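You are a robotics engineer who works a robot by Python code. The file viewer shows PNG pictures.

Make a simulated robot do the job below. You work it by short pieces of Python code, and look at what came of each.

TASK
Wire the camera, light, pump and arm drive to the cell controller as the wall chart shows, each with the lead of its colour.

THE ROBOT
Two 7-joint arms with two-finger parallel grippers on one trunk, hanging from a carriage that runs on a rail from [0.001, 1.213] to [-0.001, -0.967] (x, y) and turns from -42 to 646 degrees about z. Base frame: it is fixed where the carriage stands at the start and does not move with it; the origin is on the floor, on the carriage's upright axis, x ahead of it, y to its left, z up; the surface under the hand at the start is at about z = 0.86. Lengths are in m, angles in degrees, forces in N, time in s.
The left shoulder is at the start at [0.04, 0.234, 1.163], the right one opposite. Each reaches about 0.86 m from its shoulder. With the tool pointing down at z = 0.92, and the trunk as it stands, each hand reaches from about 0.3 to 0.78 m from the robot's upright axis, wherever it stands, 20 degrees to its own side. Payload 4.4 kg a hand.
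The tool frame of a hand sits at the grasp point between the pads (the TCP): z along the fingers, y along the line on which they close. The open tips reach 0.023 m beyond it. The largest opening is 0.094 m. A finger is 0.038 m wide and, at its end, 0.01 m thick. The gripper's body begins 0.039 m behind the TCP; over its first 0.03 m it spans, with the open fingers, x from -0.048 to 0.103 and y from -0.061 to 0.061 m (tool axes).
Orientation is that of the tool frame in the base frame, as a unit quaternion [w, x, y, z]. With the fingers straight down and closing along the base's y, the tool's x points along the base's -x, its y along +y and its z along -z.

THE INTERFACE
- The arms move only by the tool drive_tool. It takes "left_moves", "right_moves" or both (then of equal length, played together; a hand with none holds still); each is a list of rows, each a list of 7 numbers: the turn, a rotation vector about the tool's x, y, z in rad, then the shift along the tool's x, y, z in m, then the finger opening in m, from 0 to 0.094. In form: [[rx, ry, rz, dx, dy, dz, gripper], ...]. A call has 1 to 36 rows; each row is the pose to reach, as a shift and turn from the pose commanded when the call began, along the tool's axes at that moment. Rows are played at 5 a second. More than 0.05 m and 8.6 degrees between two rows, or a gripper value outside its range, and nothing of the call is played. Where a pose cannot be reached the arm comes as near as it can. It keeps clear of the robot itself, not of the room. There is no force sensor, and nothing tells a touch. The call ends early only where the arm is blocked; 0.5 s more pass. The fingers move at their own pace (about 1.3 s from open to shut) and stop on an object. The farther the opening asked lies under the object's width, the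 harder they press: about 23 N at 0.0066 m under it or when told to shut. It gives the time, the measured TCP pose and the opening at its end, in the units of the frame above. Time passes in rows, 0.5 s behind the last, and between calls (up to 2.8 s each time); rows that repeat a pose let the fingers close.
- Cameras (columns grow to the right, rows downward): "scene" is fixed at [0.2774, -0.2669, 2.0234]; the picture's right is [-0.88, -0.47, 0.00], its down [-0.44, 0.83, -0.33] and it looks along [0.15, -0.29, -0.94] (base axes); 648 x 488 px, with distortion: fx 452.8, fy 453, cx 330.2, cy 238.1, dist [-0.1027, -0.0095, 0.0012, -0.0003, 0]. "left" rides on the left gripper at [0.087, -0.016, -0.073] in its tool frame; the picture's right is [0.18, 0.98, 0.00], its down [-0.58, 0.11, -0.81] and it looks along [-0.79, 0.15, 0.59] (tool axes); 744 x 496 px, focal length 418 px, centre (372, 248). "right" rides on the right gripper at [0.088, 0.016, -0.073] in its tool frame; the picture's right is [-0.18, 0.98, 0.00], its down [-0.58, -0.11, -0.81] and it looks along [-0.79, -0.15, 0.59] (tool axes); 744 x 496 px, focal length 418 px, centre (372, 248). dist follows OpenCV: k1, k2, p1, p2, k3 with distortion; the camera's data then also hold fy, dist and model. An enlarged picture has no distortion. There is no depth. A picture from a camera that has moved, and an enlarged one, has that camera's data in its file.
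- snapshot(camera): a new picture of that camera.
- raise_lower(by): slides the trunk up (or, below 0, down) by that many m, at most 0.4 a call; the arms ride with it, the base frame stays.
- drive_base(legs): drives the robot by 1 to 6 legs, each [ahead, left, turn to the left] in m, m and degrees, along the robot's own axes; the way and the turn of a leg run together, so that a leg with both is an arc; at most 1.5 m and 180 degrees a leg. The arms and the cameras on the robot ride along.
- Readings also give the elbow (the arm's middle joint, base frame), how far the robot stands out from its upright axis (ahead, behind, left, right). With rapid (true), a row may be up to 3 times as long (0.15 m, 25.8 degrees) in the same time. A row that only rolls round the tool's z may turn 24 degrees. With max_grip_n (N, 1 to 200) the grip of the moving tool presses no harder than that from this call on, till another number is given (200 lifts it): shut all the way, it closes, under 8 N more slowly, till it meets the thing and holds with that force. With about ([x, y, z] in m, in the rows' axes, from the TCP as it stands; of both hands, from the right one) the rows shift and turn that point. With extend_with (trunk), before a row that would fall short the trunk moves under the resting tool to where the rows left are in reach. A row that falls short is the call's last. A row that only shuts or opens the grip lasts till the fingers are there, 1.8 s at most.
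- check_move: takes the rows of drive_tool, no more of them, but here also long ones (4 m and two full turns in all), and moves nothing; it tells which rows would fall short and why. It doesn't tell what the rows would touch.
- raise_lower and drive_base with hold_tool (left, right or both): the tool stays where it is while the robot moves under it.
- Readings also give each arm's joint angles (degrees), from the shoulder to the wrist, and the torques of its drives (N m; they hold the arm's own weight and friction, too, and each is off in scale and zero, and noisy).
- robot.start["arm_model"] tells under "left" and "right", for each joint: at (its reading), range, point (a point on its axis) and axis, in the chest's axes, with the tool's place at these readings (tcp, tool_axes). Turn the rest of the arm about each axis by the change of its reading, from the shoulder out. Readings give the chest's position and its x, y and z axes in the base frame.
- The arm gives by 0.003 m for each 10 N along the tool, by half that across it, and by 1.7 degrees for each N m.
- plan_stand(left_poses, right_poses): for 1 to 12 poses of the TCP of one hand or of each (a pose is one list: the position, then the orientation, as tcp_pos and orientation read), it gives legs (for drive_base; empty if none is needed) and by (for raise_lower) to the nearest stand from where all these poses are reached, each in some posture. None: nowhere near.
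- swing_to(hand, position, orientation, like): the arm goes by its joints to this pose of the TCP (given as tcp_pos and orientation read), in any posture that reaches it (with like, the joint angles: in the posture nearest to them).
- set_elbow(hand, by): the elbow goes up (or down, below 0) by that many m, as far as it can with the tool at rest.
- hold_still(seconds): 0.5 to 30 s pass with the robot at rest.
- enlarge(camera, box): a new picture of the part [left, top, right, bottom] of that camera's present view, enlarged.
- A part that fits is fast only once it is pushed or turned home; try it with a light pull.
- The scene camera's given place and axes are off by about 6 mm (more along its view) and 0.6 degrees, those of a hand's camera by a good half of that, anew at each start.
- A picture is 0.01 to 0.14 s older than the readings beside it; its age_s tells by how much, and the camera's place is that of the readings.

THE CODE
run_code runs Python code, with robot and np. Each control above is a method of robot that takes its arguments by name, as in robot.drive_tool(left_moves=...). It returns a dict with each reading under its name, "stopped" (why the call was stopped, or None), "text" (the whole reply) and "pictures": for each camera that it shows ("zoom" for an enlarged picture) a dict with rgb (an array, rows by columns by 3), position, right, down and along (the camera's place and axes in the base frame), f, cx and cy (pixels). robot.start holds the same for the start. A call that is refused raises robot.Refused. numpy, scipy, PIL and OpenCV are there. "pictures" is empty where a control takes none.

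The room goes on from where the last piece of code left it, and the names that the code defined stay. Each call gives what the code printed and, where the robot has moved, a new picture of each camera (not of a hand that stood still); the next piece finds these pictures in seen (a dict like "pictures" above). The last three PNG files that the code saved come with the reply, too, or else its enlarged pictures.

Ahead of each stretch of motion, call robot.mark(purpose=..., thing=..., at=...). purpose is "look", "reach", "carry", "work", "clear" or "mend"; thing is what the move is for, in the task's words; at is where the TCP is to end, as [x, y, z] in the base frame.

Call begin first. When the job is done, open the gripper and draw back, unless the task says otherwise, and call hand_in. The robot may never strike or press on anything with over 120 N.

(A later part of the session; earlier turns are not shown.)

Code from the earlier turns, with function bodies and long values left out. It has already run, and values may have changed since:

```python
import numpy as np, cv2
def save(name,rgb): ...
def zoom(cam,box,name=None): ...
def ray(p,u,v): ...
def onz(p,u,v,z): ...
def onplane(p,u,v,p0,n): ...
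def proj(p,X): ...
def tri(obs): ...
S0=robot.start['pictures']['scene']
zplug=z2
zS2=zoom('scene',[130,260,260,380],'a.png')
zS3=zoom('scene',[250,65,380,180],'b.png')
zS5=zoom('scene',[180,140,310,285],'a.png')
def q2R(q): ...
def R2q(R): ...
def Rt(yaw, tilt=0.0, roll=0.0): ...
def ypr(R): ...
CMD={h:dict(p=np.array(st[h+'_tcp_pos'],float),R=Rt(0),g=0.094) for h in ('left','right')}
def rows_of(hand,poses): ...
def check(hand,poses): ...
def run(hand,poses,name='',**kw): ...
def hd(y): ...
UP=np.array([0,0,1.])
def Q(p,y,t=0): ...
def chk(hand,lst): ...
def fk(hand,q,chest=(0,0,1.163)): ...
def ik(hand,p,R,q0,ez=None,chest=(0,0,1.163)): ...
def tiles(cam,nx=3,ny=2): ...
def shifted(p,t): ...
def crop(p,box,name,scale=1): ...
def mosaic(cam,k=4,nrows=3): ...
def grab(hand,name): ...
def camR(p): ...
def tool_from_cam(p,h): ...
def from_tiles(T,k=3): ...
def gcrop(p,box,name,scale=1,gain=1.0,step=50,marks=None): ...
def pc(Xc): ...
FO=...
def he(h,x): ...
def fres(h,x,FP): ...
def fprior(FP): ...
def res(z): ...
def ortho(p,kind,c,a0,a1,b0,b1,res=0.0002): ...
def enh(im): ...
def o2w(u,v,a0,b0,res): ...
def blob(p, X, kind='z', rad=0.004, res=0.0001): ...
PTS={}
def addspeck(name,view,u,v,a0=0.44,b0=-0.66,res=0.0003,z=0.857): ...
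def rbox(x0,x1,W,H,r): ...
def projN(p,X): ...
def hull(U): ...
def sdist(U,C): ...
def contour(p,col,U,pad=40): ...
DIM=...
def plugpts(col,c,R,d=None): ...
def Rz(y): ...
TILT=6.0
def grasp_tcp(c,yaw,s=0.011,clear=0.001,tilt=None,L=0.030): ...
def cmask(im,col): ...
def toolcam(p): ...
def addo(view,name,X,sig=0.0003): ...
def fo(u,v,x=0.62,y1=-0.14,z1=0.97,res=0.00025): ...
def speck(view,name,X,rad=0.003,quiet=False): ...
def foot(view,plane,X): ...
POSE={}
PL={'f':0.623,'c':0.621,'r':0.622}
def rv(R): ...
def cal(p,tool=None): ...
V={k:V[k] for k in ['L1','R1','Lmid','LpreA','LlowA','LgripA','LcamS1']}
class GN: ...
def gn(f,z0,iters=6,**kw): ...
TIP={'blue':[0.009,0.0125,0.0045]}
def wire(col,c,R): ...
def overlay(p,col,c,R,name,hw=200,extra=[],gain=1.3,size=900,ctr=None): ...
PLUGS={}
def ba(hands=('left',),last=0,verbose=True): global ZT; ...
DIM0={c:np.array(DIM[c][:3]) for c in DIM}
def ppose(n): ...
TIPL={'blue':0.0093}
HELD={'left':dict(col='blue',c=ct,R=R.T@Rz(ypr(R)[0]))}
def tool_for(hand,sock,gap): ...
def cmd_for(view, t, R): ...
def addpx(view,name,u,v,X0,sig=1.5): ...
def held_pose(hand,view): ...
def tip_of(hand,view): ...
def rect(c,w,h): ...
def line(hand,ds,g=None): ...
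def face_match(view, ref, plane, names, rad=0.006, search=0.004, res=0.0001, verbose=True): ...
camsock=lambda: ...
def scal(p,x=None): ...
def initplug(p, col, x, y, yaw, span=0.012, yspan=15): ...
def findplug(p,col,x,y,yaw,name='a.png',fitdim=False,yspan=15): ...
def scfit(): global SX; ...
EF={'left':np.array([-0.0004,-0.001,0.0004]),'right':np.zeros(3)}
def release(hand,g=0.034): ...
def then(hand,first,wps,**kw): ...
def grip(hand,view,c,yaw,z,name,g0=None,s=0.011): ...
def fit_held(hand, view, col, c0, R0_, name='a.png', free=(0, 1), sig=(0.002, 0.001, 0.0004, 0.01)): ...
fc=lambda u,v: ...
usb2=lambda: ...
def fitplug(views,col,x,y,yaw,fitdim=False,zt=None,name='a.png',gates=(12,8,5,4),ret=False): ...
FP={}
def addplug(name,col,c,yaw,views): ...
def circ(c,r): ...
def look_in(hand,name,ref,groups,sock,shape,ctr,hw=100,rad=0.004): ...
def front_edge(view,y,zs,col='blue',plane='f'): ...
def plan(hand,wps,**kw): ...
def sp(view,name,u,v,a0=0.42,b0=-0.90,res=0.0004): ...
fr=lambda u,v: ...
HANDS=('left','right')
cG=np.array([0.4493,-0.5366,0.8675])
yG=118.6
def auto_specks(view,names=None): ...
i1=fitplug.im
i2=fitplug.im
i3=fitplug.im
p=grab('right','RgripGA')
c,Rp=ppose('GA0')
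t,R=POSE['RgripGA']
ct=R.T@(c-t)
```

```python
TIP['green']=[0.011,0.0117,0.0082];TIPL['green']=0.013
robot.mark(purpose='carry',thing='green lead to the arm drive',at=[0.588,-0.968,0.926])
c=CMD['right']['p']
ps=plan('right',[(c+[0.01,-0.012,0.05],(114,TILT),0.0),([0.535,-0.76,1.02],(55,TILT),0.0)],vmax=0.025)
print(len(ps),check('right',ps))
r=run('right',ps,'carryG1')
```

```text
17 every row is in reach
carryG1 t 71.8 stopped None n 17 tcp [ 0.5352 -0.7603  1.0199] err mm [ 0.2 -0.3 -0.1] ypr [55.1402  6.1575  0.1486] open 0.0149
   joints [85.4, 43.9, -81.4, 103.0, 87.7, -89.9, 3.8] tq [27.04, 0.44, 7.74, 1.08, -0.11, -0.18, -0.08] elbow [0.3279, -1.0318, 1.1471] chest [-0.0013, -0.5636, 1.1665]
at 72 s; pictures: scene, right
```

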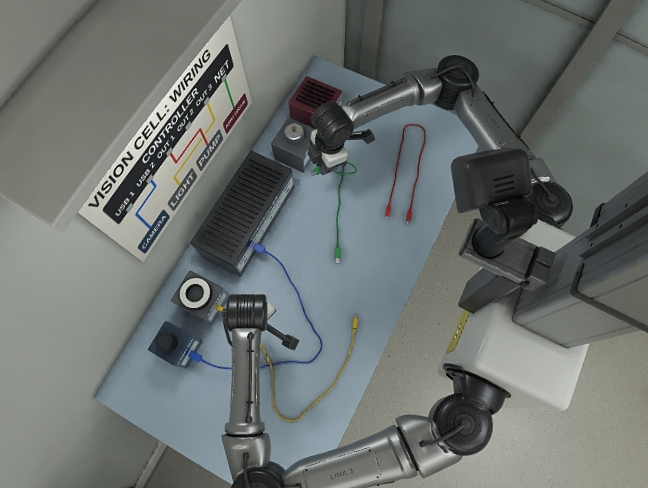

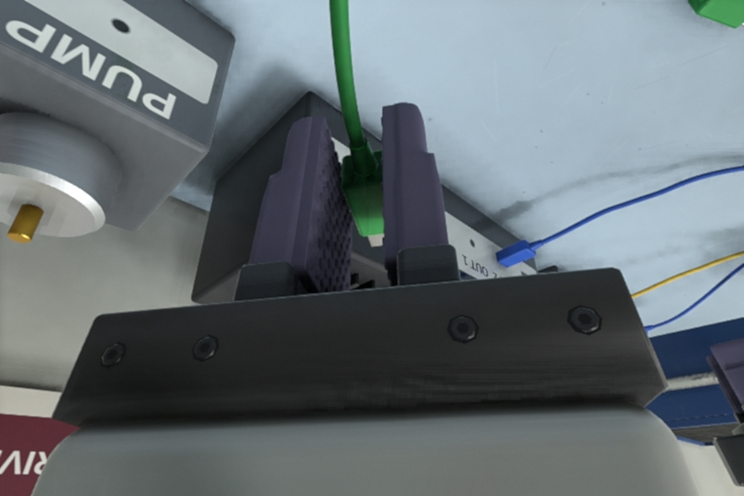

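```python
p=grab('right','RcarryG1')
zz=zoom('scene',[290,110,410,200],'a.png')
auto_specks('RcarryG1')
a=ortho(cal(p),'x',PL['r'],-0.90,-0.52,0.85,0.98,0.0003)[::-1,::-1]
save('b.png',np.clip(a.astype(float)*1.2,0,255))
```

```text
RcarryG1 specks ['s1', 's2', 's3', 's4', 's16', 's17']
at 72 s; pictures: a.png, b.png
```

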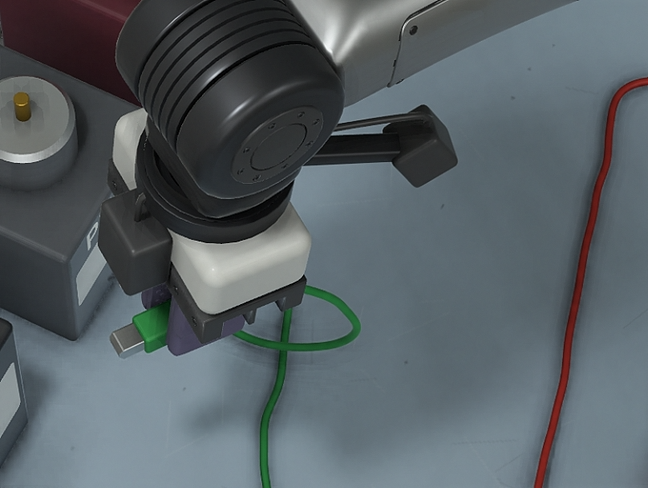

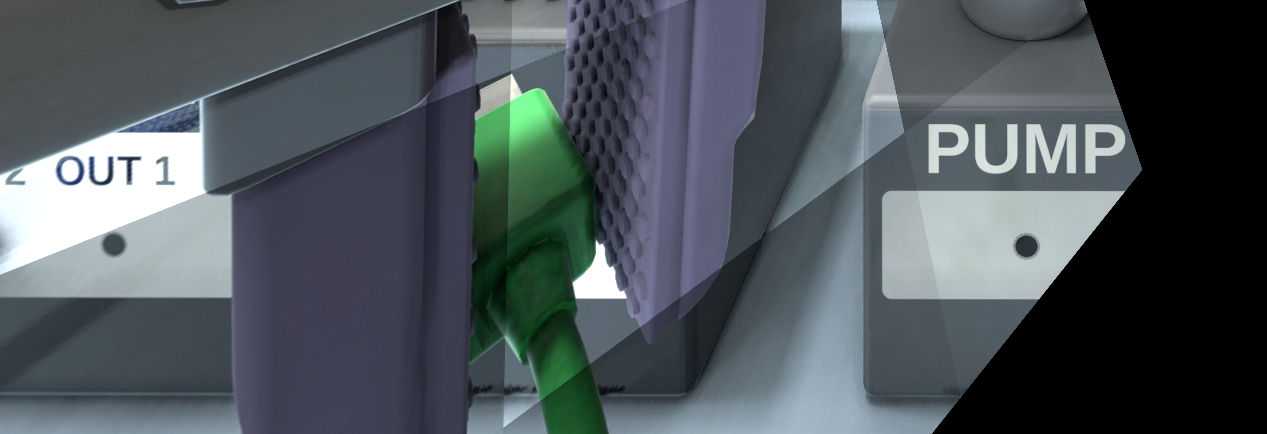

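```python
fr=lambda u,v:fo(u,v,x=PL['r'],y1=-0.52,z1=0.98,res=0.0003)
for n,uv in dict(r_pump=(1026,245.5),r_pTL=(882,191),r_pBL=(882,299),c_OUT1=(113.5,244.5)).items(): addo('RcarryG1',n,fr(*uv),0.0003)
foot('RcarryG1','r',fr(900,397));foot('RcarryG1','c',fr(600,395.5));foot('RcarryG1','c',fr(100,393.5))
ba(hands=HANDS,last=1);print(PTS['r_pump'],PTS['r_arm'],PTS['c_NET'])
sock=np.array([PL['r'],PTS['r_arm'][1],0.9064])
t,R=tool_for('right',sock,0.009);pc_=t-np.array([0.0003,-0.0005,0.0003]);print(pc_,ypr(R))
ps=plan('right',[([0.53,-0.945,0.965],(6,TILT),0.0),(pc_,(0,6.0,0.0),0.0)],vmax=0.025,hold=1)
print(len(ps),check('right',ps))
r=run('right',ps,'armS')
```

```text
left HE mm [-1.1912  0.8859  1.5677] deg [0.2006 0.173  0.0451] sd [0.1997 0.1215 0.3121 0.0412 0.0617 0.0422]
right HE mm [-0.0085  3.1517 -4.0141] deg [0.3109 0.2039 0.1464] sd [0.2131 0.1558 0.3234 0.0545 0.0712 0.0504]
zt 0.86025 0.00034 {'c': 0.62042, 'f': 0.62095, 'r': 0.62031} {'blue': array([29.7817, 17.7652, 10.8764]), 'green': array([29.6426, 15.7252, 13.8558]), 'yellow': array([29.9008, 11.7686, 11.9138])}
  RcarryG1 [ 0.5354 -0.7607  1.0202] [55.0636  6.1353  0.2166] e mm [ 0.37   -0.7086  0.1999]
rms 0.48 0.52 []
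[ 0.6203 -0.8284  0.906 ] [ 0.6203 -0.9681  0.9048] [ 0.6204 -0.6906  0.9061]
[ 0.5675 -0.9677  0.9255] [-0.      5.9614  0.1003]
16 every row is in reach
armS t 75.3 stopped None n 16 tcp [ 0.5687 -0.9669  0.9253] err mm [ 1.1954  0.7517 -0.1716] ypr [0.1267 6.1884 0.2226] open 0.0149
   joints [78.5, 59.2, -85.4, 89.2, 81.3, -79.2, 30.4] tq [23.96, 2.7, 7.83, 1.51, -0.1, -0.04, 0.01] elbow [0.2529, -1.1034, 1.1183] chest [0.0005, -0.564, 1.1621]
at 75 s; pictures: scene, right
```

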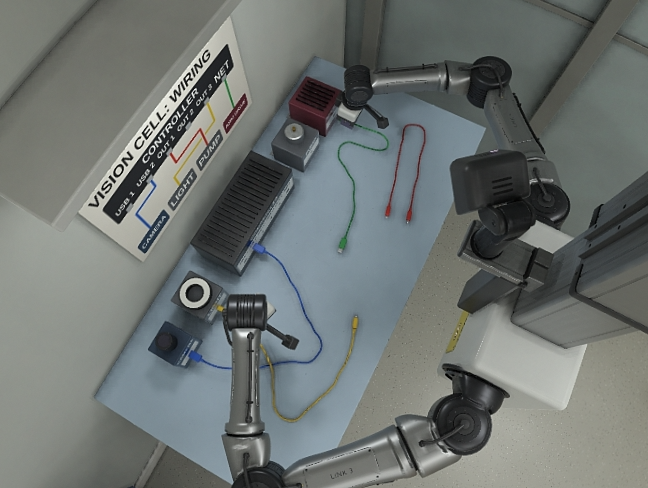

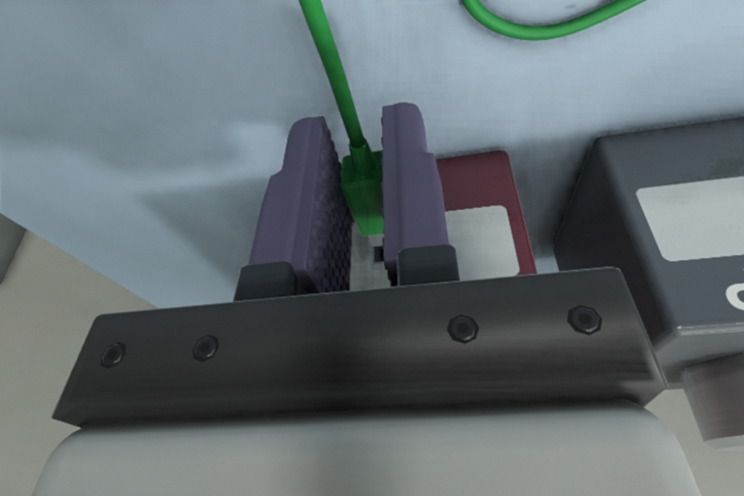

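```python
p=grab('right','RarmS')
gcrop(p,[1350,800,1750,1250],'a.png',scale=2,gain=1.4)
a=ortho(cal(p),'x',PL['r'],-1.04,-0.78,0.85,0.97,0.00025)[::-1,::-1]
b=ortho(cal(V['R1']),'x',PL['r'],-1.04,-0.78,0.85,0.97,0.00025)[::-1,::-1]
save('b.png',np.clip(np.vstack([a,b]).astype(float)*1.2,0,255))
```

```text
at 75 s; pictures: a.png, b.png
```

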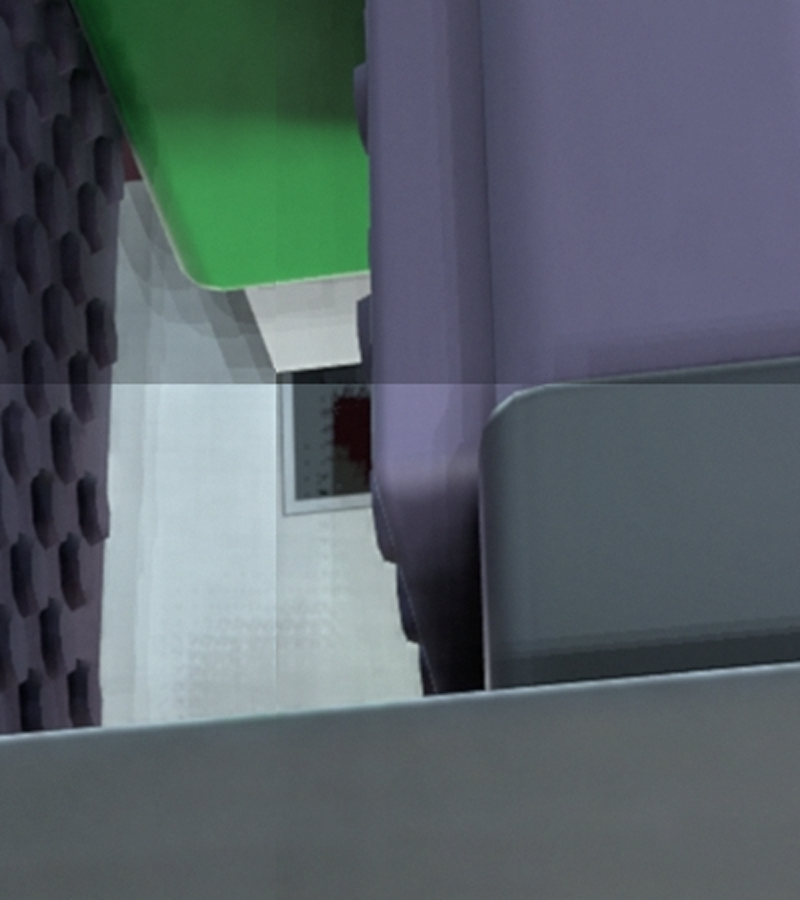

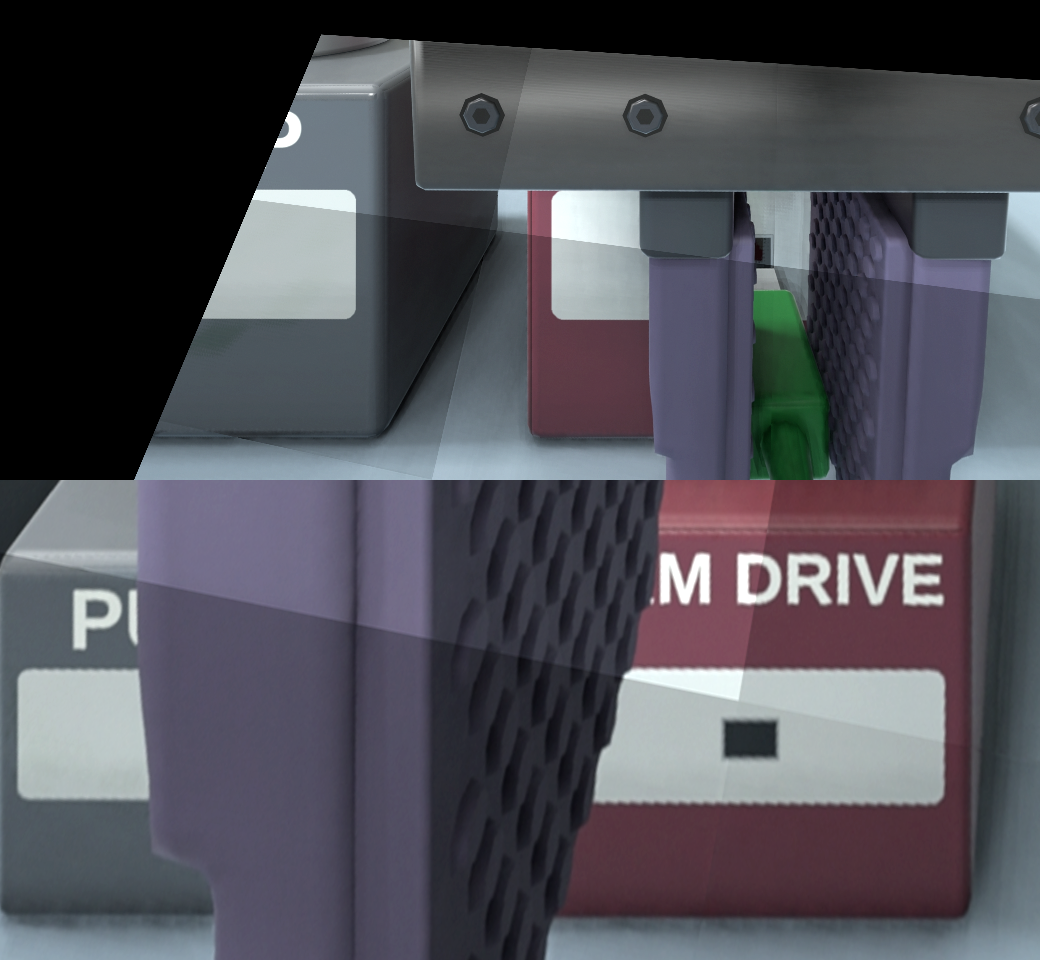

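```python
fr=lambda u,v:fo(u,v,x=PL['r'],y1=-0.78,z1=0.97,res=0.00025)
for n,uv in dict(r_pTR=(356,190),r_pBR=(356,319),r_aTL=(552,190.5),r_aBL=(552,320)).items(): addo('RarmS',n,fr(*uv),0.0003)
for uv in [(180,436),(360,436.5),(560,437),(640,437)]: foot('RarmS','r',fr(*uv))
addpx('RarmS','r_armT',1491.6,1057.6,[0.62,-0.975,0.911])
ba(hands=HANDS,last=1)
armsock=lambda:PTS['r_armT']+[0,0.00705,-0.0053]
print(armsock(),PTS['r_arm'],'diff mm',(armsock()-tip_of('right','RarmS'))*1000)
overlay(cal(p),'green',*held_pose('right','RarmS'),'a.png',hw=120,extra=[rect(armsock(),0.0141,0.0106)],ctr=(1510,980),size=900)
a=ortho(cal(V['Rmid']),'x',PL['c'],-0.705,-0.675,0.895,0.917,0.00005)[::-1,::-1]
save('b.png',a)
```

```text
left HE mm [-1.2896  0.8828  1.661 ] deg [0.1992 0.1714 0.0398] sd [0.1959 0.1215 0.3108 0.0412 0.0613 0.0421]
right HE mm [-0.1157  3.0862 -3.8991] deg [0.2963 0.2008 0.1274] sd [0.208  0.1499 0.3207 0.0524 0.0699 0.0487]
zt 0.86035 0.00033 {'c': 0.62035, 'f': 0.6209, 'r': 0.62016} {'blue': array([29.7582, 17.7488, 10.8606]), 'green': array([29.6039, 15.6999, 13.8276]), 'yellow': array([29.885 , 11.7612, 11.8974])}
  RarmS [ 0.5684 -0.9683  0.924 ] [0.0711 6.0903 0.1508] e mm [ 0.9248 -0.64   -1.487 ]
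rms 0.47 0.52 []
[ 0.6202 -0.9683  0.9061] [ 0.6202 -0.9676  0.905 ] diff mm [ 8.201  -0.1119  1.3941]
at 75 s; pictures: a.png, b.png
```

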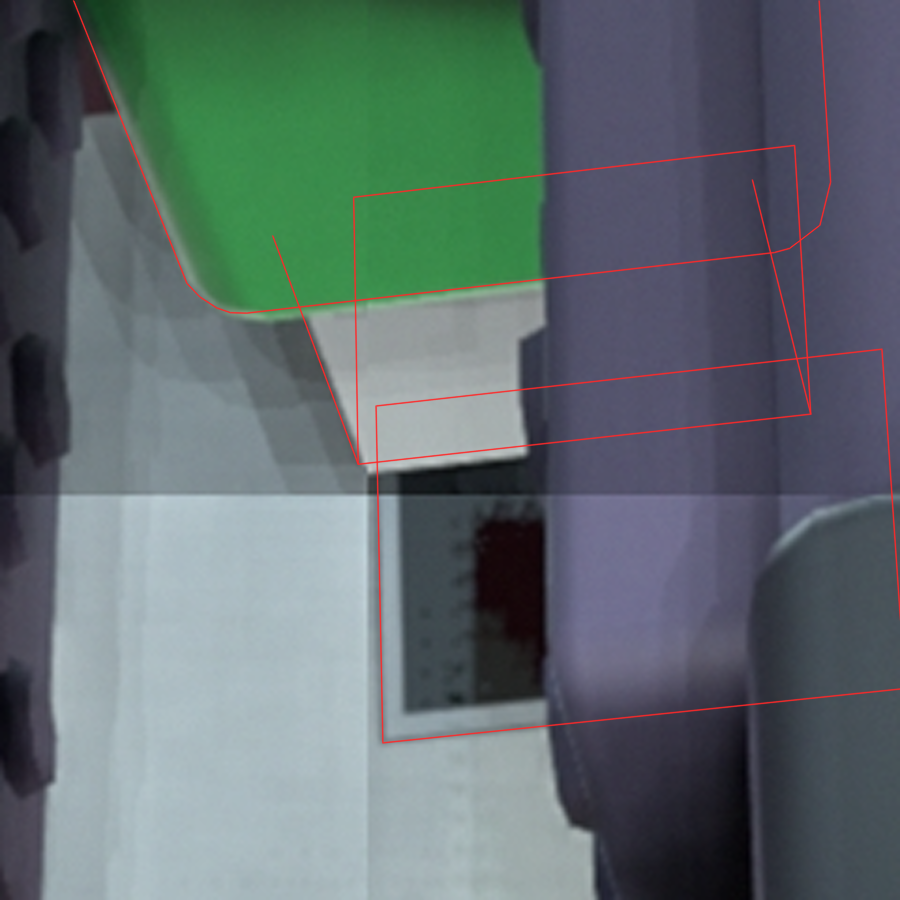

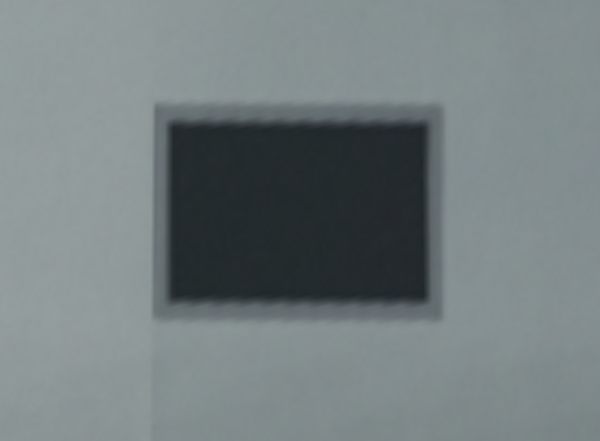

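```python
armsock=lambda:PTS['r_armT']+[0,0.0072,-0.0054]
robot.mark(purpose='work',thing='green plug into the arm drive',at=[0.589,-0.968,0.925])
ps=line('right',[(1.5,-0.1,0.6),(4,-0.1,1.0),(7,-0.1,1.0),(10,0,0.8),(13,0.2,0.6),(16,0.3,0.4)])
r=run('right',ps,'armI1')
```

```text
armI1 t 76.9 stopped None n 6 tcp [ 0.5822 -0.9681  0.9265] err mm [-1.3046 -0.7483  0.6284] ypr [0.1329 6.1885 0.3369] open 0.0149
   joints [78.8, 57.2, -84.9, 85.6, 81.6, -79.6, 28.7] tq [25.74, 1.45, 7.45, 0.29, -0.46, 0.51, -0.07] elbow [0.2692, -1.0954, 1.1162] chest [-0.0008, -0.5653, 1.1613]
at 77 s; pictures: scene, right
```

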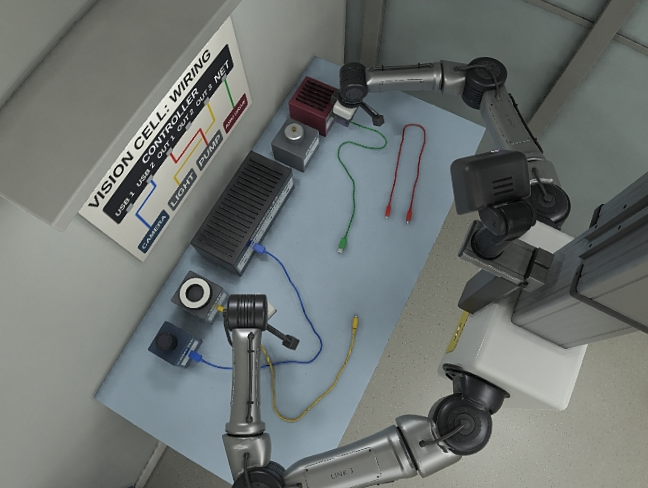

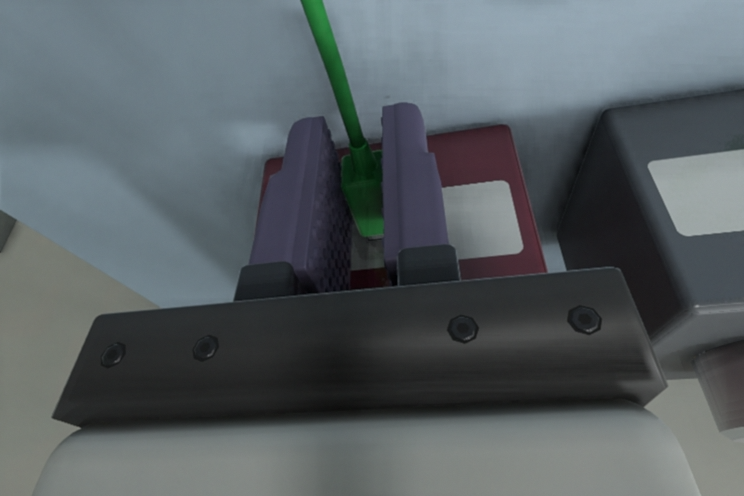

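```python
AG=[('r',['r_pTR','r_pBR','r_aBL','r_aTL'])]
look_in('right','RarmI1','RarmS',AG,armsock,(0.0144,0.0108),(1500,960),rad=0.003)
```

```text
r_pTR 0.99 [0.  0.2 0.8]
r_pBR 1.0 [0.  0.2 0.9]
r_aBL 0.99 [0.  0.4 0.9]
r_aTL 0.76 [0.  0.4 0.7]
left HE mm [-1.2927  0.8787  1.6747] deg [0.1986 0.1666 0.0367] sd [0.1949 0.1214 0.3105 0.0412 0.0611 0.042 ]
right HE mm [-0.1307  3.0777 -3.8894] deg [0.2972 0.204  0.122 ] sd [0.2066 0.1481 0.3201 0.0518 0.0696 0.0481]
zt 0.8604 0.00033 {'c': 0.62035, 'f': 0.62089, 'r': 0.62019} {'blue': array([29.7539, 17.7448, 10.8567]), 'green': array([29.5952, 15.6952, 13.8223]), 'yellow': array([29.8824, 11.7596, 11.8939])}
  RarmI1 [ 0.5823 -0.9684  0.9259] [0.1573 6.1598 0.2561] e mm [-1.1824 -1.0551  0.0042]
rms 0.47 0.52 []
tip [ 0.6259 -0.9682  0.9067] sock-tip mm [-5.6728  0.1955 -0.5834] front edge 2.3200000000000003
at 77 s; pictures: a.png
```

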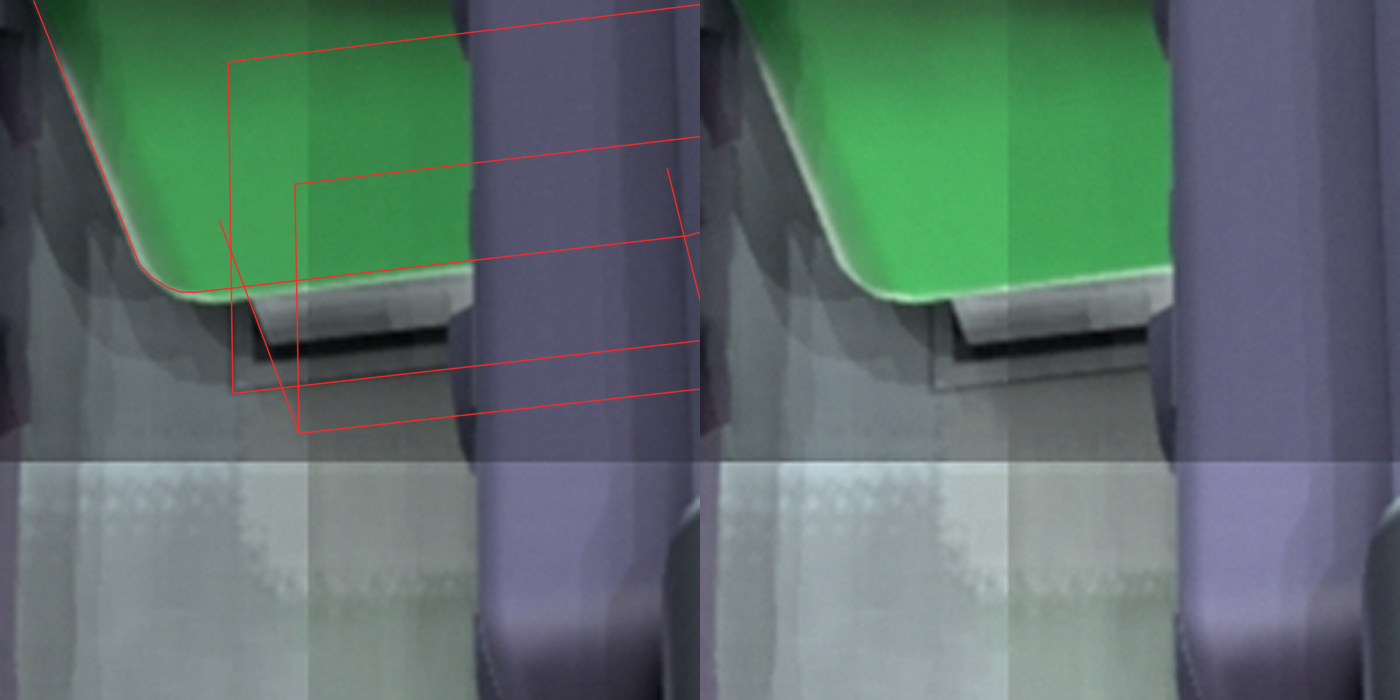

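```python
ps=line('right',[(2.5,0,0),(5,0.1,-0.1),(7.5,0.2,-0.3),(10,0.3,-0.6),(12,0.4,-0.8)])
r=run('right',ps,'armI2')
```

```text
armI2 t 78.0 stopped None n 5 tcp [ 0.588  -0.9673  0.9267] err mm [-7.5046 -0.3483  1.6284] ypr [0.1254 5.5019 0.2234] open 0.015
   joints [78.9, 55.8, -84.7, 83.1, 81.9, -80.2, 27.6] tq [26.26, 0.19, 8.12, -1.89, -1.58, 2.39, -0.03] elbow [0.2744, -1.0889, 1.1181] chest [-0.0029, -0.5638, 1.1615]
at 78 s; pictures: scene, right
```

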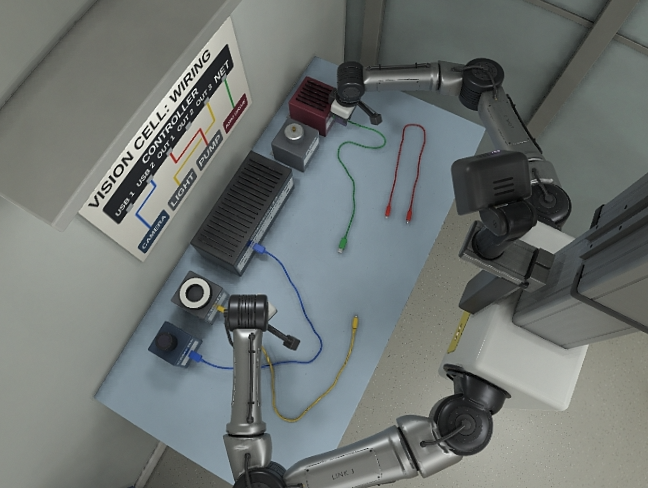

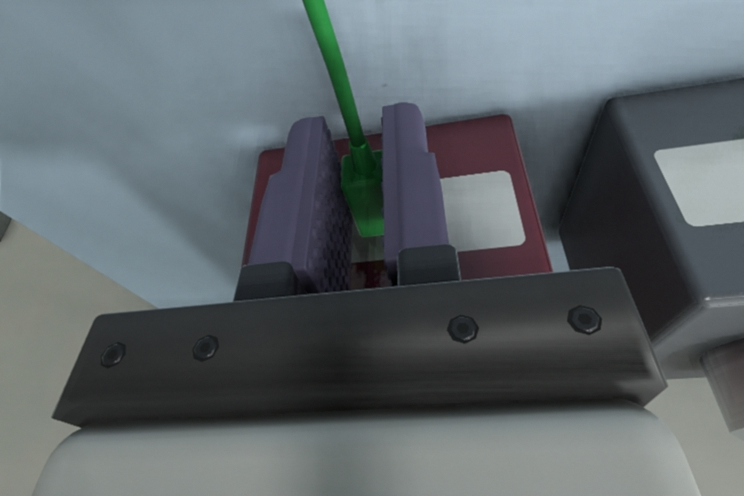

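```python
look_in('right','RarmI2','RarmI1',AG,armsock,(0.0144,0.0108),(1500,960),rad=0.003)
```

```text
r_pTR 1.0 [0.  0.1 0.5]
r_pBR 0.99 [0.  0.2 0.5]
r_aBL 1.0 [0.  0.3 0.4]
r_aTL 0.88 [0.  0.2 0.4]
left HE mm [-1.299   0.8785  1.6859] deg [0.1987 0.1644 0.0359] sd [0.1943 0.1213 0.3104 0.0412 0.0609 0.0419]
right HE mm [-0.1426  3.0753 -3.8749] deg [0.298  0.2037 0.1205] sd [0.2058 0.1472 0.3198 0.0515 0.0695 0.0478]
zt 0.86043 0.00033 {'c': 0.62034, 'f': 0.62088, 'r': 0.62018} {'blue': array([29.7504, 17.7419, 10.854 ]), 'green': array([29.5898, 15.6919, 13.8188]), 'yellow': array([29.8801, 11.7582, 11.8912])}
  RarmI2 [ 0.5887 -0.9681  0.9259] [0.1062 5.5426 0.2753] e mm [-6.783  -1.1455  0.8046]
rms 0.46 0.52 []
tip [ 0.6321 -0.9679  0.9062] sock-tip mm [-11.8734   0.026   -0.0766] front edge 6.280000000000001
at 78 s; pictures: a.png
```

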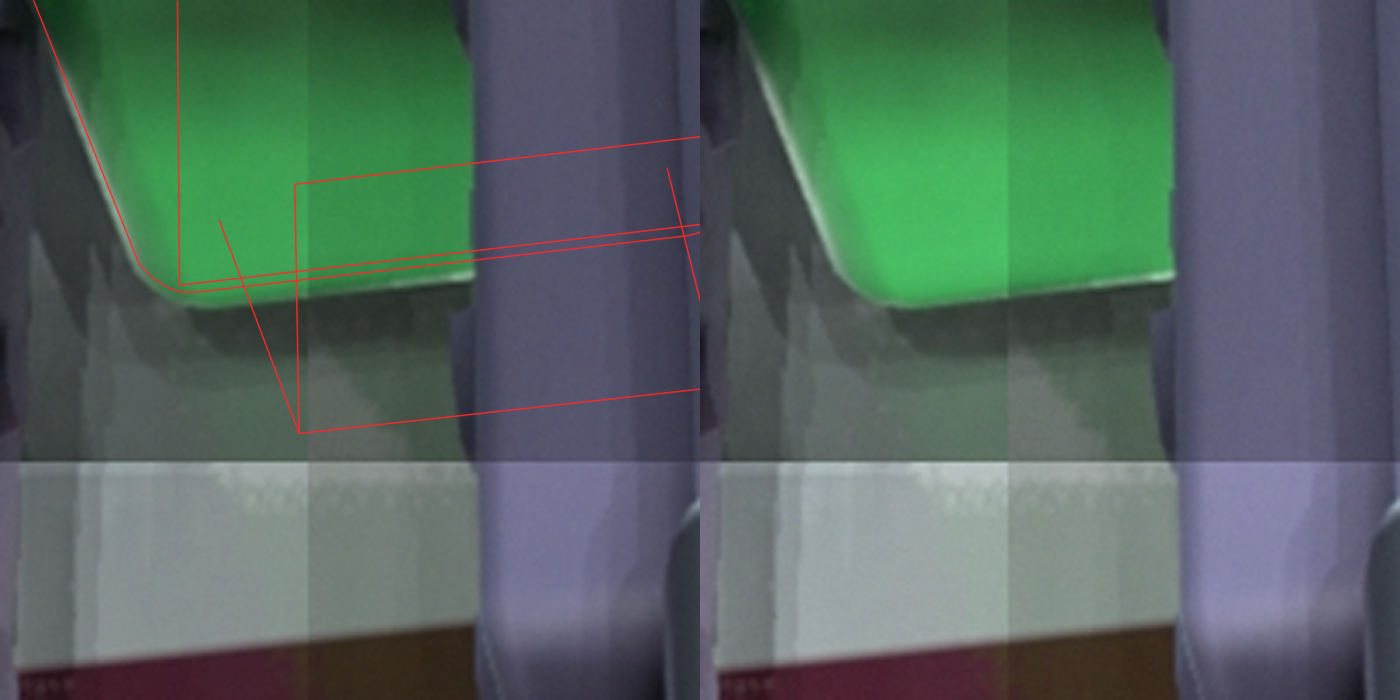

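```python
ps=line('right',[(-3.3,-0.2,0.4),(-7,-0.4,0.8),(-9.8,-0.5,1.1)])
r=run('right',ps,'armP')
```

```text
armP t 78.9 stopped None n 3 tcp [ 0.5878 -0.9671  0.9263] err mm [2.0954 0.3517 0.1284] ypr [-0.1022  6.0735  0.2348] open 0.0149
   joints [78.6, 56.5, -84.6, 84.4, 81.4, -79.8, 28.3] tq [26.06, 2.72, 8.27, 2.43, 0.27, -0.19, -0.11] elbow [0.2667, -1.0927, 1.1167] chest [-0.0007, -0.564, 1.161]
at 79 s; pictures: scene, left
```

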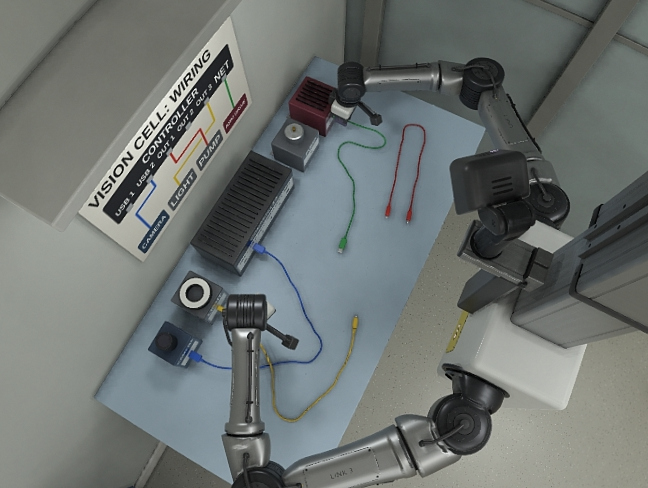

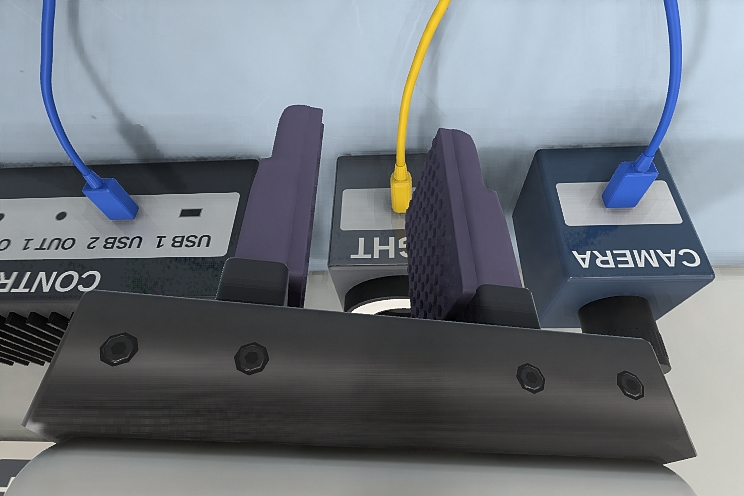

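```python
look_in('right','RarmP','RarmI2',AG,armsock,(0.0144,0.0108),(1500,960),rad=0.003)
# refine the scene camera with the right-hand measurements
SC=[(zS5,(328,405),PTS['c_USB1']),(zS5,(358,357),PTS['c_USB2']),(zS5,(387,310),PTS['c_OUT1']),(zS5,(415,263),PTS['c_OUT2']),(zS5,(443,218),PTS['c_OUT3']),(zS5,(469,173),PTS['c_NET']),(zS2,(423,186),PTS['f_light']),(zS2,(310,373),camsock()),(zS3,(404,216),armsock()),(zS3,(311,371),PTS['r_pump'])]
for n,col in (('blueA','blue'),('blueB','blue'),('GA0','green'),('YA0','yellow'),('YB0','yellow')):
    c,Rp=ppose(n);P=scal(zplug);cs,ys=findplug(P,col,c[0],c[1],np.degrees(PLUGS[n]['x'][2]),name=None,yspan=3)
    SC.append((zplug,proj(P,cs),c))
scfit()
zs=zoom('scene',[302,205,382,265])
c0=onz(scal(S0),342,244,0.867);FP['GB']=findplug(scal(zs),'green',c0[0],c0[1],100,name='b.png',yspan=24)
```

```text
r_pTR 0.99 [ 0.   1.3 -0.1]
r_pBR 0.99 [ 0.   1.2 -0.3]
r_aBL 0.99 [ 0.   0.7 -0.4]
r_aTL 0.92 [ 0.   0.8 -0.4]
left HE mm [-1.3127  0.8812  1.6979] deg [0.1993 0.1644 0.0366] sd [0.194  0.1213 0.3103 0.0412 0.0608 0.0419]
right HE mm [-0.1665  3.0745 -3.8594] deg [0.298  0.2067 0.1213] sd [0.2054 0.1467 0.3196 0.0514 0.0694 0.0476]
zt 0.86045 0.00033 {'c': 0.62031, 'f': 0.62086, 'r': 0.62012} {'blue': array([29.7459, 17.7388, 10.8513]), 'green': array([29.5841, 15.6888, 13.8153]), 'yellow': array([29.8765, 11.7564, 11.8885])}
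  RarmP [ 0.588  -0.968   0.9256] [-0.0339  6.1247  0.1544] e mm [ 2.2588 -0.5032 -0.6185]
rms 0.47 0.52 []
tip [ 0.6315 -0.9679  0.9063] sock-tip mm [-11.3702   0.1611  -0.1619] front edge 5.960000000000001
blue centre [ 0.5204 -0.397 ] yaw -84.66 dims [29.7459 17.7388 10.8513] rms 0.61 n 150
blue centre [ 0.4604 -0.4029] yaw -84.38 dims [29.7459 17.7388 10.8513] rms 0.62 n 151
green centre [ 0.4503 -0.5382] yaw 118.68 dims [29.5841 15.6888 13.8153] rms 1.05 n 145
yellow centre [ 0.3523 -0.4342] yaw -68.29 dims [29.8765 11.7564 11.8885] rms 0.65 n 128
yellow centre [ 0.2961 -0.4563] yaw -68.2 dims [29.8765 11.7564 11.8885] rms 0.62 n 128
[-0.0088 -0.0035  0.0098  0.0012 -0.0017 -0.0077] [ 1.2 -0.4  0.6 -1.  -0.2 -1.  -0.1 -0.5 -0.8 -0.7 -0.2  0.5 -0.4 -1.2
 -0.2 -1.5 -1.3 -0.  -1.5 -0.6  1.   0.4  0.2  0.5  0.9  2.4  0.6  0.8
 -0.4  0.8 -1.1 -0.4  1.2  0.1 -0.2 -0.8]
green centre [ 0.4217 -0.6368] yaw 97.1 dims [29.5841 15.6888 13.8153] rms 0.93 n 204
at 79 s; pictures: a.png, b.png
```

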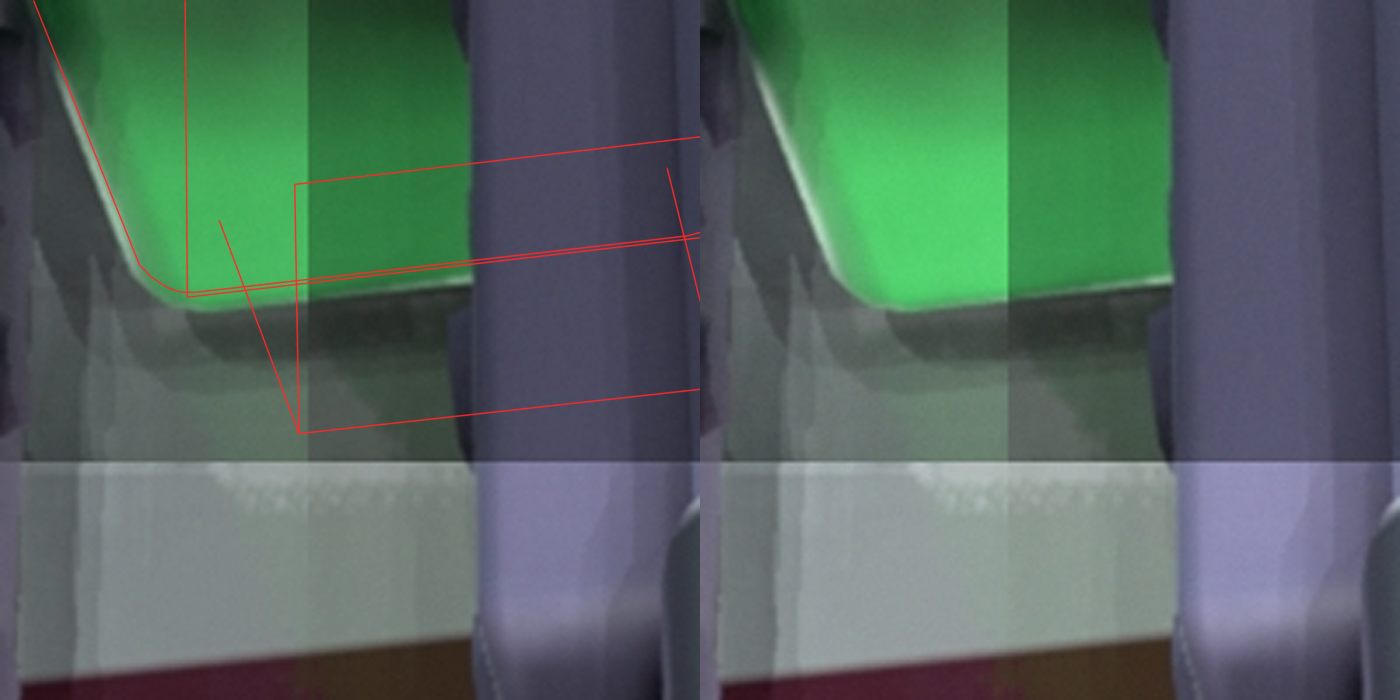

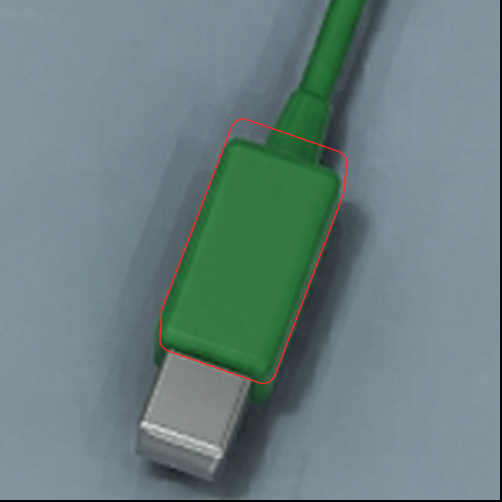

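```python
c_=CMD['right']
robot.mark(purpose='work',thing='green plug into the arm drive',at=[0.589,-0.968,0.925])
r=run('right',line('right',[(3.5,0,-0.2),(7,0.2,-0.5),(7,0.2,-0.5),(2.5,0,-0.1)]),'armN')
c_=CMD['right']
robot.mark(purpose='clear',thing='green plug in the arm drive',at=[float(x) for x in c_['p']+[-0.02,0,0.03]])
r=run('right',[(c_['p'],c_['R'],0.034)]+line('right',[(-2,0,3),(-8,0,14),(-20,2,30)],g=0.034),'relGA')
cG=np.array([0.4214,-0.6345,0.8675]);yG=97.2
EF['right']=np.array([0.0005,-0.0008,0.0002])
g=grasp_tcp(cG,yG,clear=0.0015,s=0.010)-EF['right'];print(g)
robot.mark(purpose='reach',thing='green lead, second plug',at=[float(x) for x in g])
ps=plan('right',[(g+[0.02,-0.05,0.07],(yG-14,TILT),0.034),(g+0.027*UP,(yG-0.05,TILT),0.034)],vmax=0.03,hold=1)
print(len(ps),check('right',ps))
r=run('right',ps,'lowGB')
```

```text
armN t 80.1 stopped None n 4 tcp [ 0.5878 -0.9671  0.9264] err mm [-0.4046  0.3517  0.3284] ypr [0.0119 5.9594 0.2288] open 0.0149
   joints [78.5, 56.2, -84.5, 84.0, 81.5, -80.0, 28.1] tq [26.2, 1.75, 8.34, 1.89, -0.12, 0.42, -0.05] elbow [0.272, -1.0949, 1.1146] chest [-0.0002, -0.5633, 1.1619]
relGA t 82.2 stopped None n 4 tcp [ 0.5672 -0.9664  0.9561] err mm [-1.0046 -0.9483  0.0284] ypr [0.0121 6.0738 0.2288] open 0.0343
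   joints [80.4, 59.4, -83.1, 90.0, 82.2, -83.4, 30.6] tq [24.8, 1.62, 8.34, 0.93, 0.07, -0.07, -0.01] elbow [0.2568, -1.1041, 1.1285] chest [0.0002, -0.5631, 1.1619]
[ 0.4229 -0.6499  0.8866]
22 every row is in reach
lowGB t 86.6 stopped None n 22 tcp [ 0.423  -0.649   0.9137] err mm [0.0571 0.8715 0.0903] ypr [96.9869  6.0158  0.12  ] open 0.0343
   joints [77.6, 34.8, -90.3, 117.8, 79.1, -82.5, -13.8] tq [24.99, 0.8, 7.51, 2.51, 0.04, -0.04, -0.04] elbow [0.359, -0.9838, 1.092] chest [0.0002, -0.563, 1.1624]
at 87 s; pictures: scene, right
```

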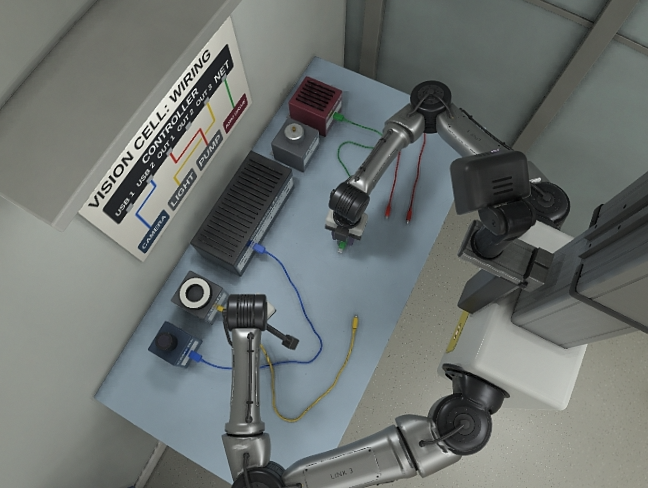

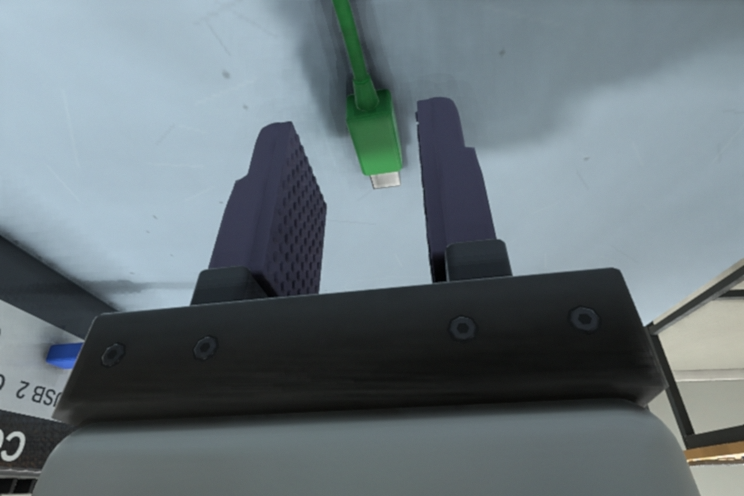

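```python
p=grab('right','RlowGB')
auto_specks('RlowGB')
ba(hands=HANDS,last=1)
c2,y2=findplug(cal(p),'green',cG[0],cG[1],yG,name=None,fitdim=True);i1=fitplug.im
c2,y2=findplug(cal(p),'green',cG[0],cG[1],yG,name=None);i2=fitplug.im
save('a.png',np.hstack([i1,i2]))
zz=zoom('scene',[300,85,380,145],'b.png')
```

```text
RlowGB specks ['s13', 's14']
left HE mm [-1.3258  0.886   1.6974] deg [0.1998 0.1709 0.039 ] sd [0.1882 0.1211 0.3072 0.0412 0.0606 0.0418]
right HE mm [-0.1723  3.0733 -3.8546] deg [0.3025 0.2078 0.1179] sd [0.2008 0.1463 0.3153 0.0511 0.069  0.0475]
zt 0.8604 0.00033 {'c': 0.62031, 'f': 0.62087, 'r': 0.62013} {'blue': array([29.7485, 17.742 , 10.8542]), 'green': array([29.5844, 15.6894, 13.8151]), 'yellow': array([29.8769, 11.757 , 11.8921])}
  RlowGB [ 0.4242 -0.6496  0.9137] [97.0684  6.0484  0.0353] e mm [1.2714 0.3121 0.0705]
rms 0.47 0.52 []
green centre [ 0.4212 -0.6344] yaw 97.16 dims [29.8455 15.757  13.4974] rms 0.58 n 831
green centre [ 0.4212 -0.6346] yaw 97.24 dims [29.5844 15.6894 13.8151] rms 0.62 n 831
at 87 s; pictures: a.png, b.png
```

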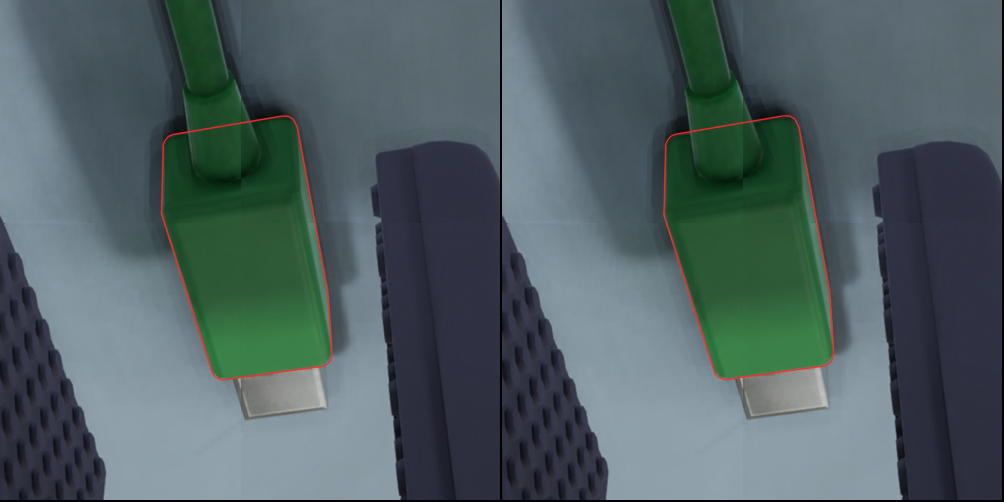

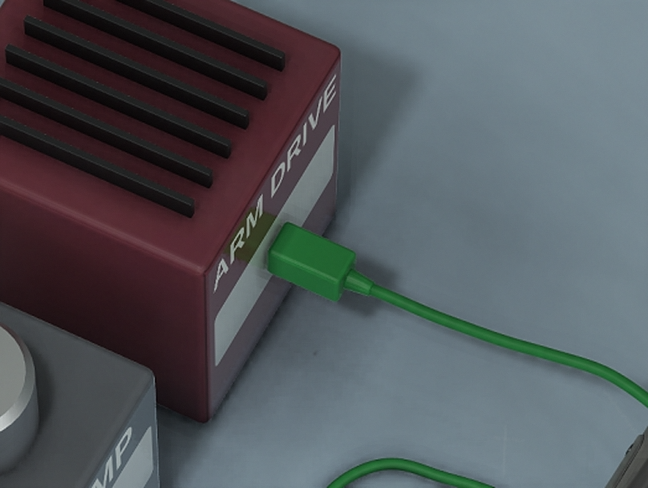

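```python
addplug('GB1','green',c2,y2,['RlowGB'])
r=grip('right','RlowGB',c2,y2,0.8865,'gripGB',g0=0.030,s=0.012)
```

```text
green centre [ 0.4212 -0.6346] yaw 97.24 dims [29.5844 15.6894 13.8151] rms 0.62 n 831
shift mm [ -0.7453  -3.2269 -27.1097] yaw 97.31928027824405
gripGB t 88.8 stopped None n 6 tcp [ 0.4226 -0.6525  0.8874] err mm [0.4023 0.5985 0.9   ] ypr [97.4757  5.9393  0.1805] open 0.0149
   joints [75.1, 35.1, -91.7, 117.0, 76.1, -80.6, -14.9] tq [25.15, 1.47, 7.24, 2.29, 0.01, 0.04, -0.06] elbow [0.3532, -0.9869, 1.0798] chest [0.0002, -0.5631, 1.1624]
at 89 s; pictures: scene, right
```

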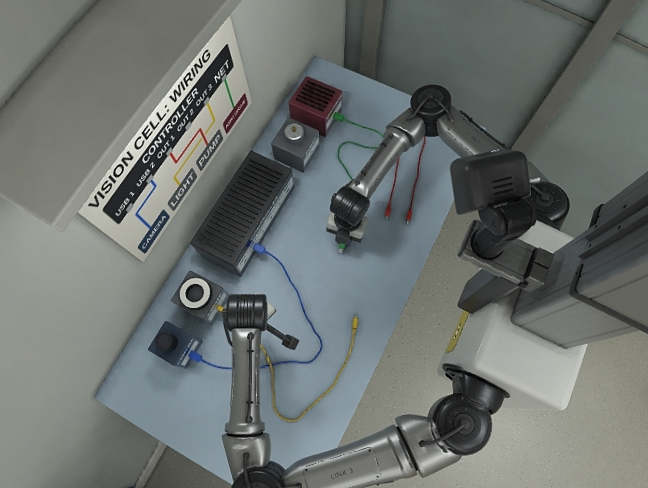

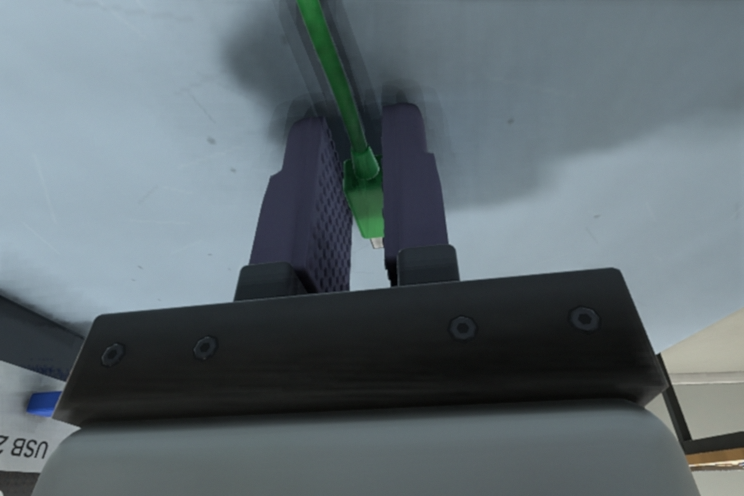

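```python
p=grab('right','RgripGB')
auto_specks('RgripGB')
ba(hands=HANDS,last=2)
c,Rp=ppose('GB1');t,R=POSE['RgripGB'];ct=R.T@(c-t);print(ct,HELD['right']['c'])
HG=dict(HELD['right']);ct[1]=0.0001
HELD['right']=dict(col='green',c=ct,R=R.T@Rz(ypr(R)[0]))
a=overlay(toolcam(p),'green',HELD['right']['c'],HELD['right']['R'],None,hw=250,ctr=(1520,770),gain=1.6,size=750)
b=overlay(toolcam(V['RgripGA']),'green',HG['c'],HG['R'],None,hw=250,ctr=(1520,770),gain=1.6,size=750)
save('a.png',np.hstack([a,b]))
```

```text
RgripGB specks ['s14']
left HE mm [-1.3273  0.8922  1.6821] deg [0.2008 0.1781 0.0421] sd [0.1849 0.1209 0.3056 0.0411 0.0604 0.0417]
right HE mm [-0.1743  3.0793 -3.87  ] deg [0.3072 0.214  0.1182] sd [0.1975 0.1453 0.3132 0.0507 0.0686 0.0472]
zt 0.86036 0.00032 {'c': 0.62028, 'f': 0.62087, 'r': 0.6201} {'blue': array([29.7507, 17.745 , 10.8575]), 'green': array([29.6081, 15.7159, 13.8041]), 'yellow': array([29.877 , 11.7575, 11.8954])}
  RlowGB [ 0.4241 -0.6497  0.9137] [97.1198  6.0401  0.0312] e mm [1.1462 0.1698 0.1034]
  RgripGB [ 0.423  -0.6529  0.8868] [97.393   6.0439  0.0483] e mm [0.783  0.2222 0.2575]
rms 0.47 0.51 []
[-0.0161 -0.0004  0.0213] [-0.0136  0.      0.0209]
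at 89 s; pictures: a.png
```

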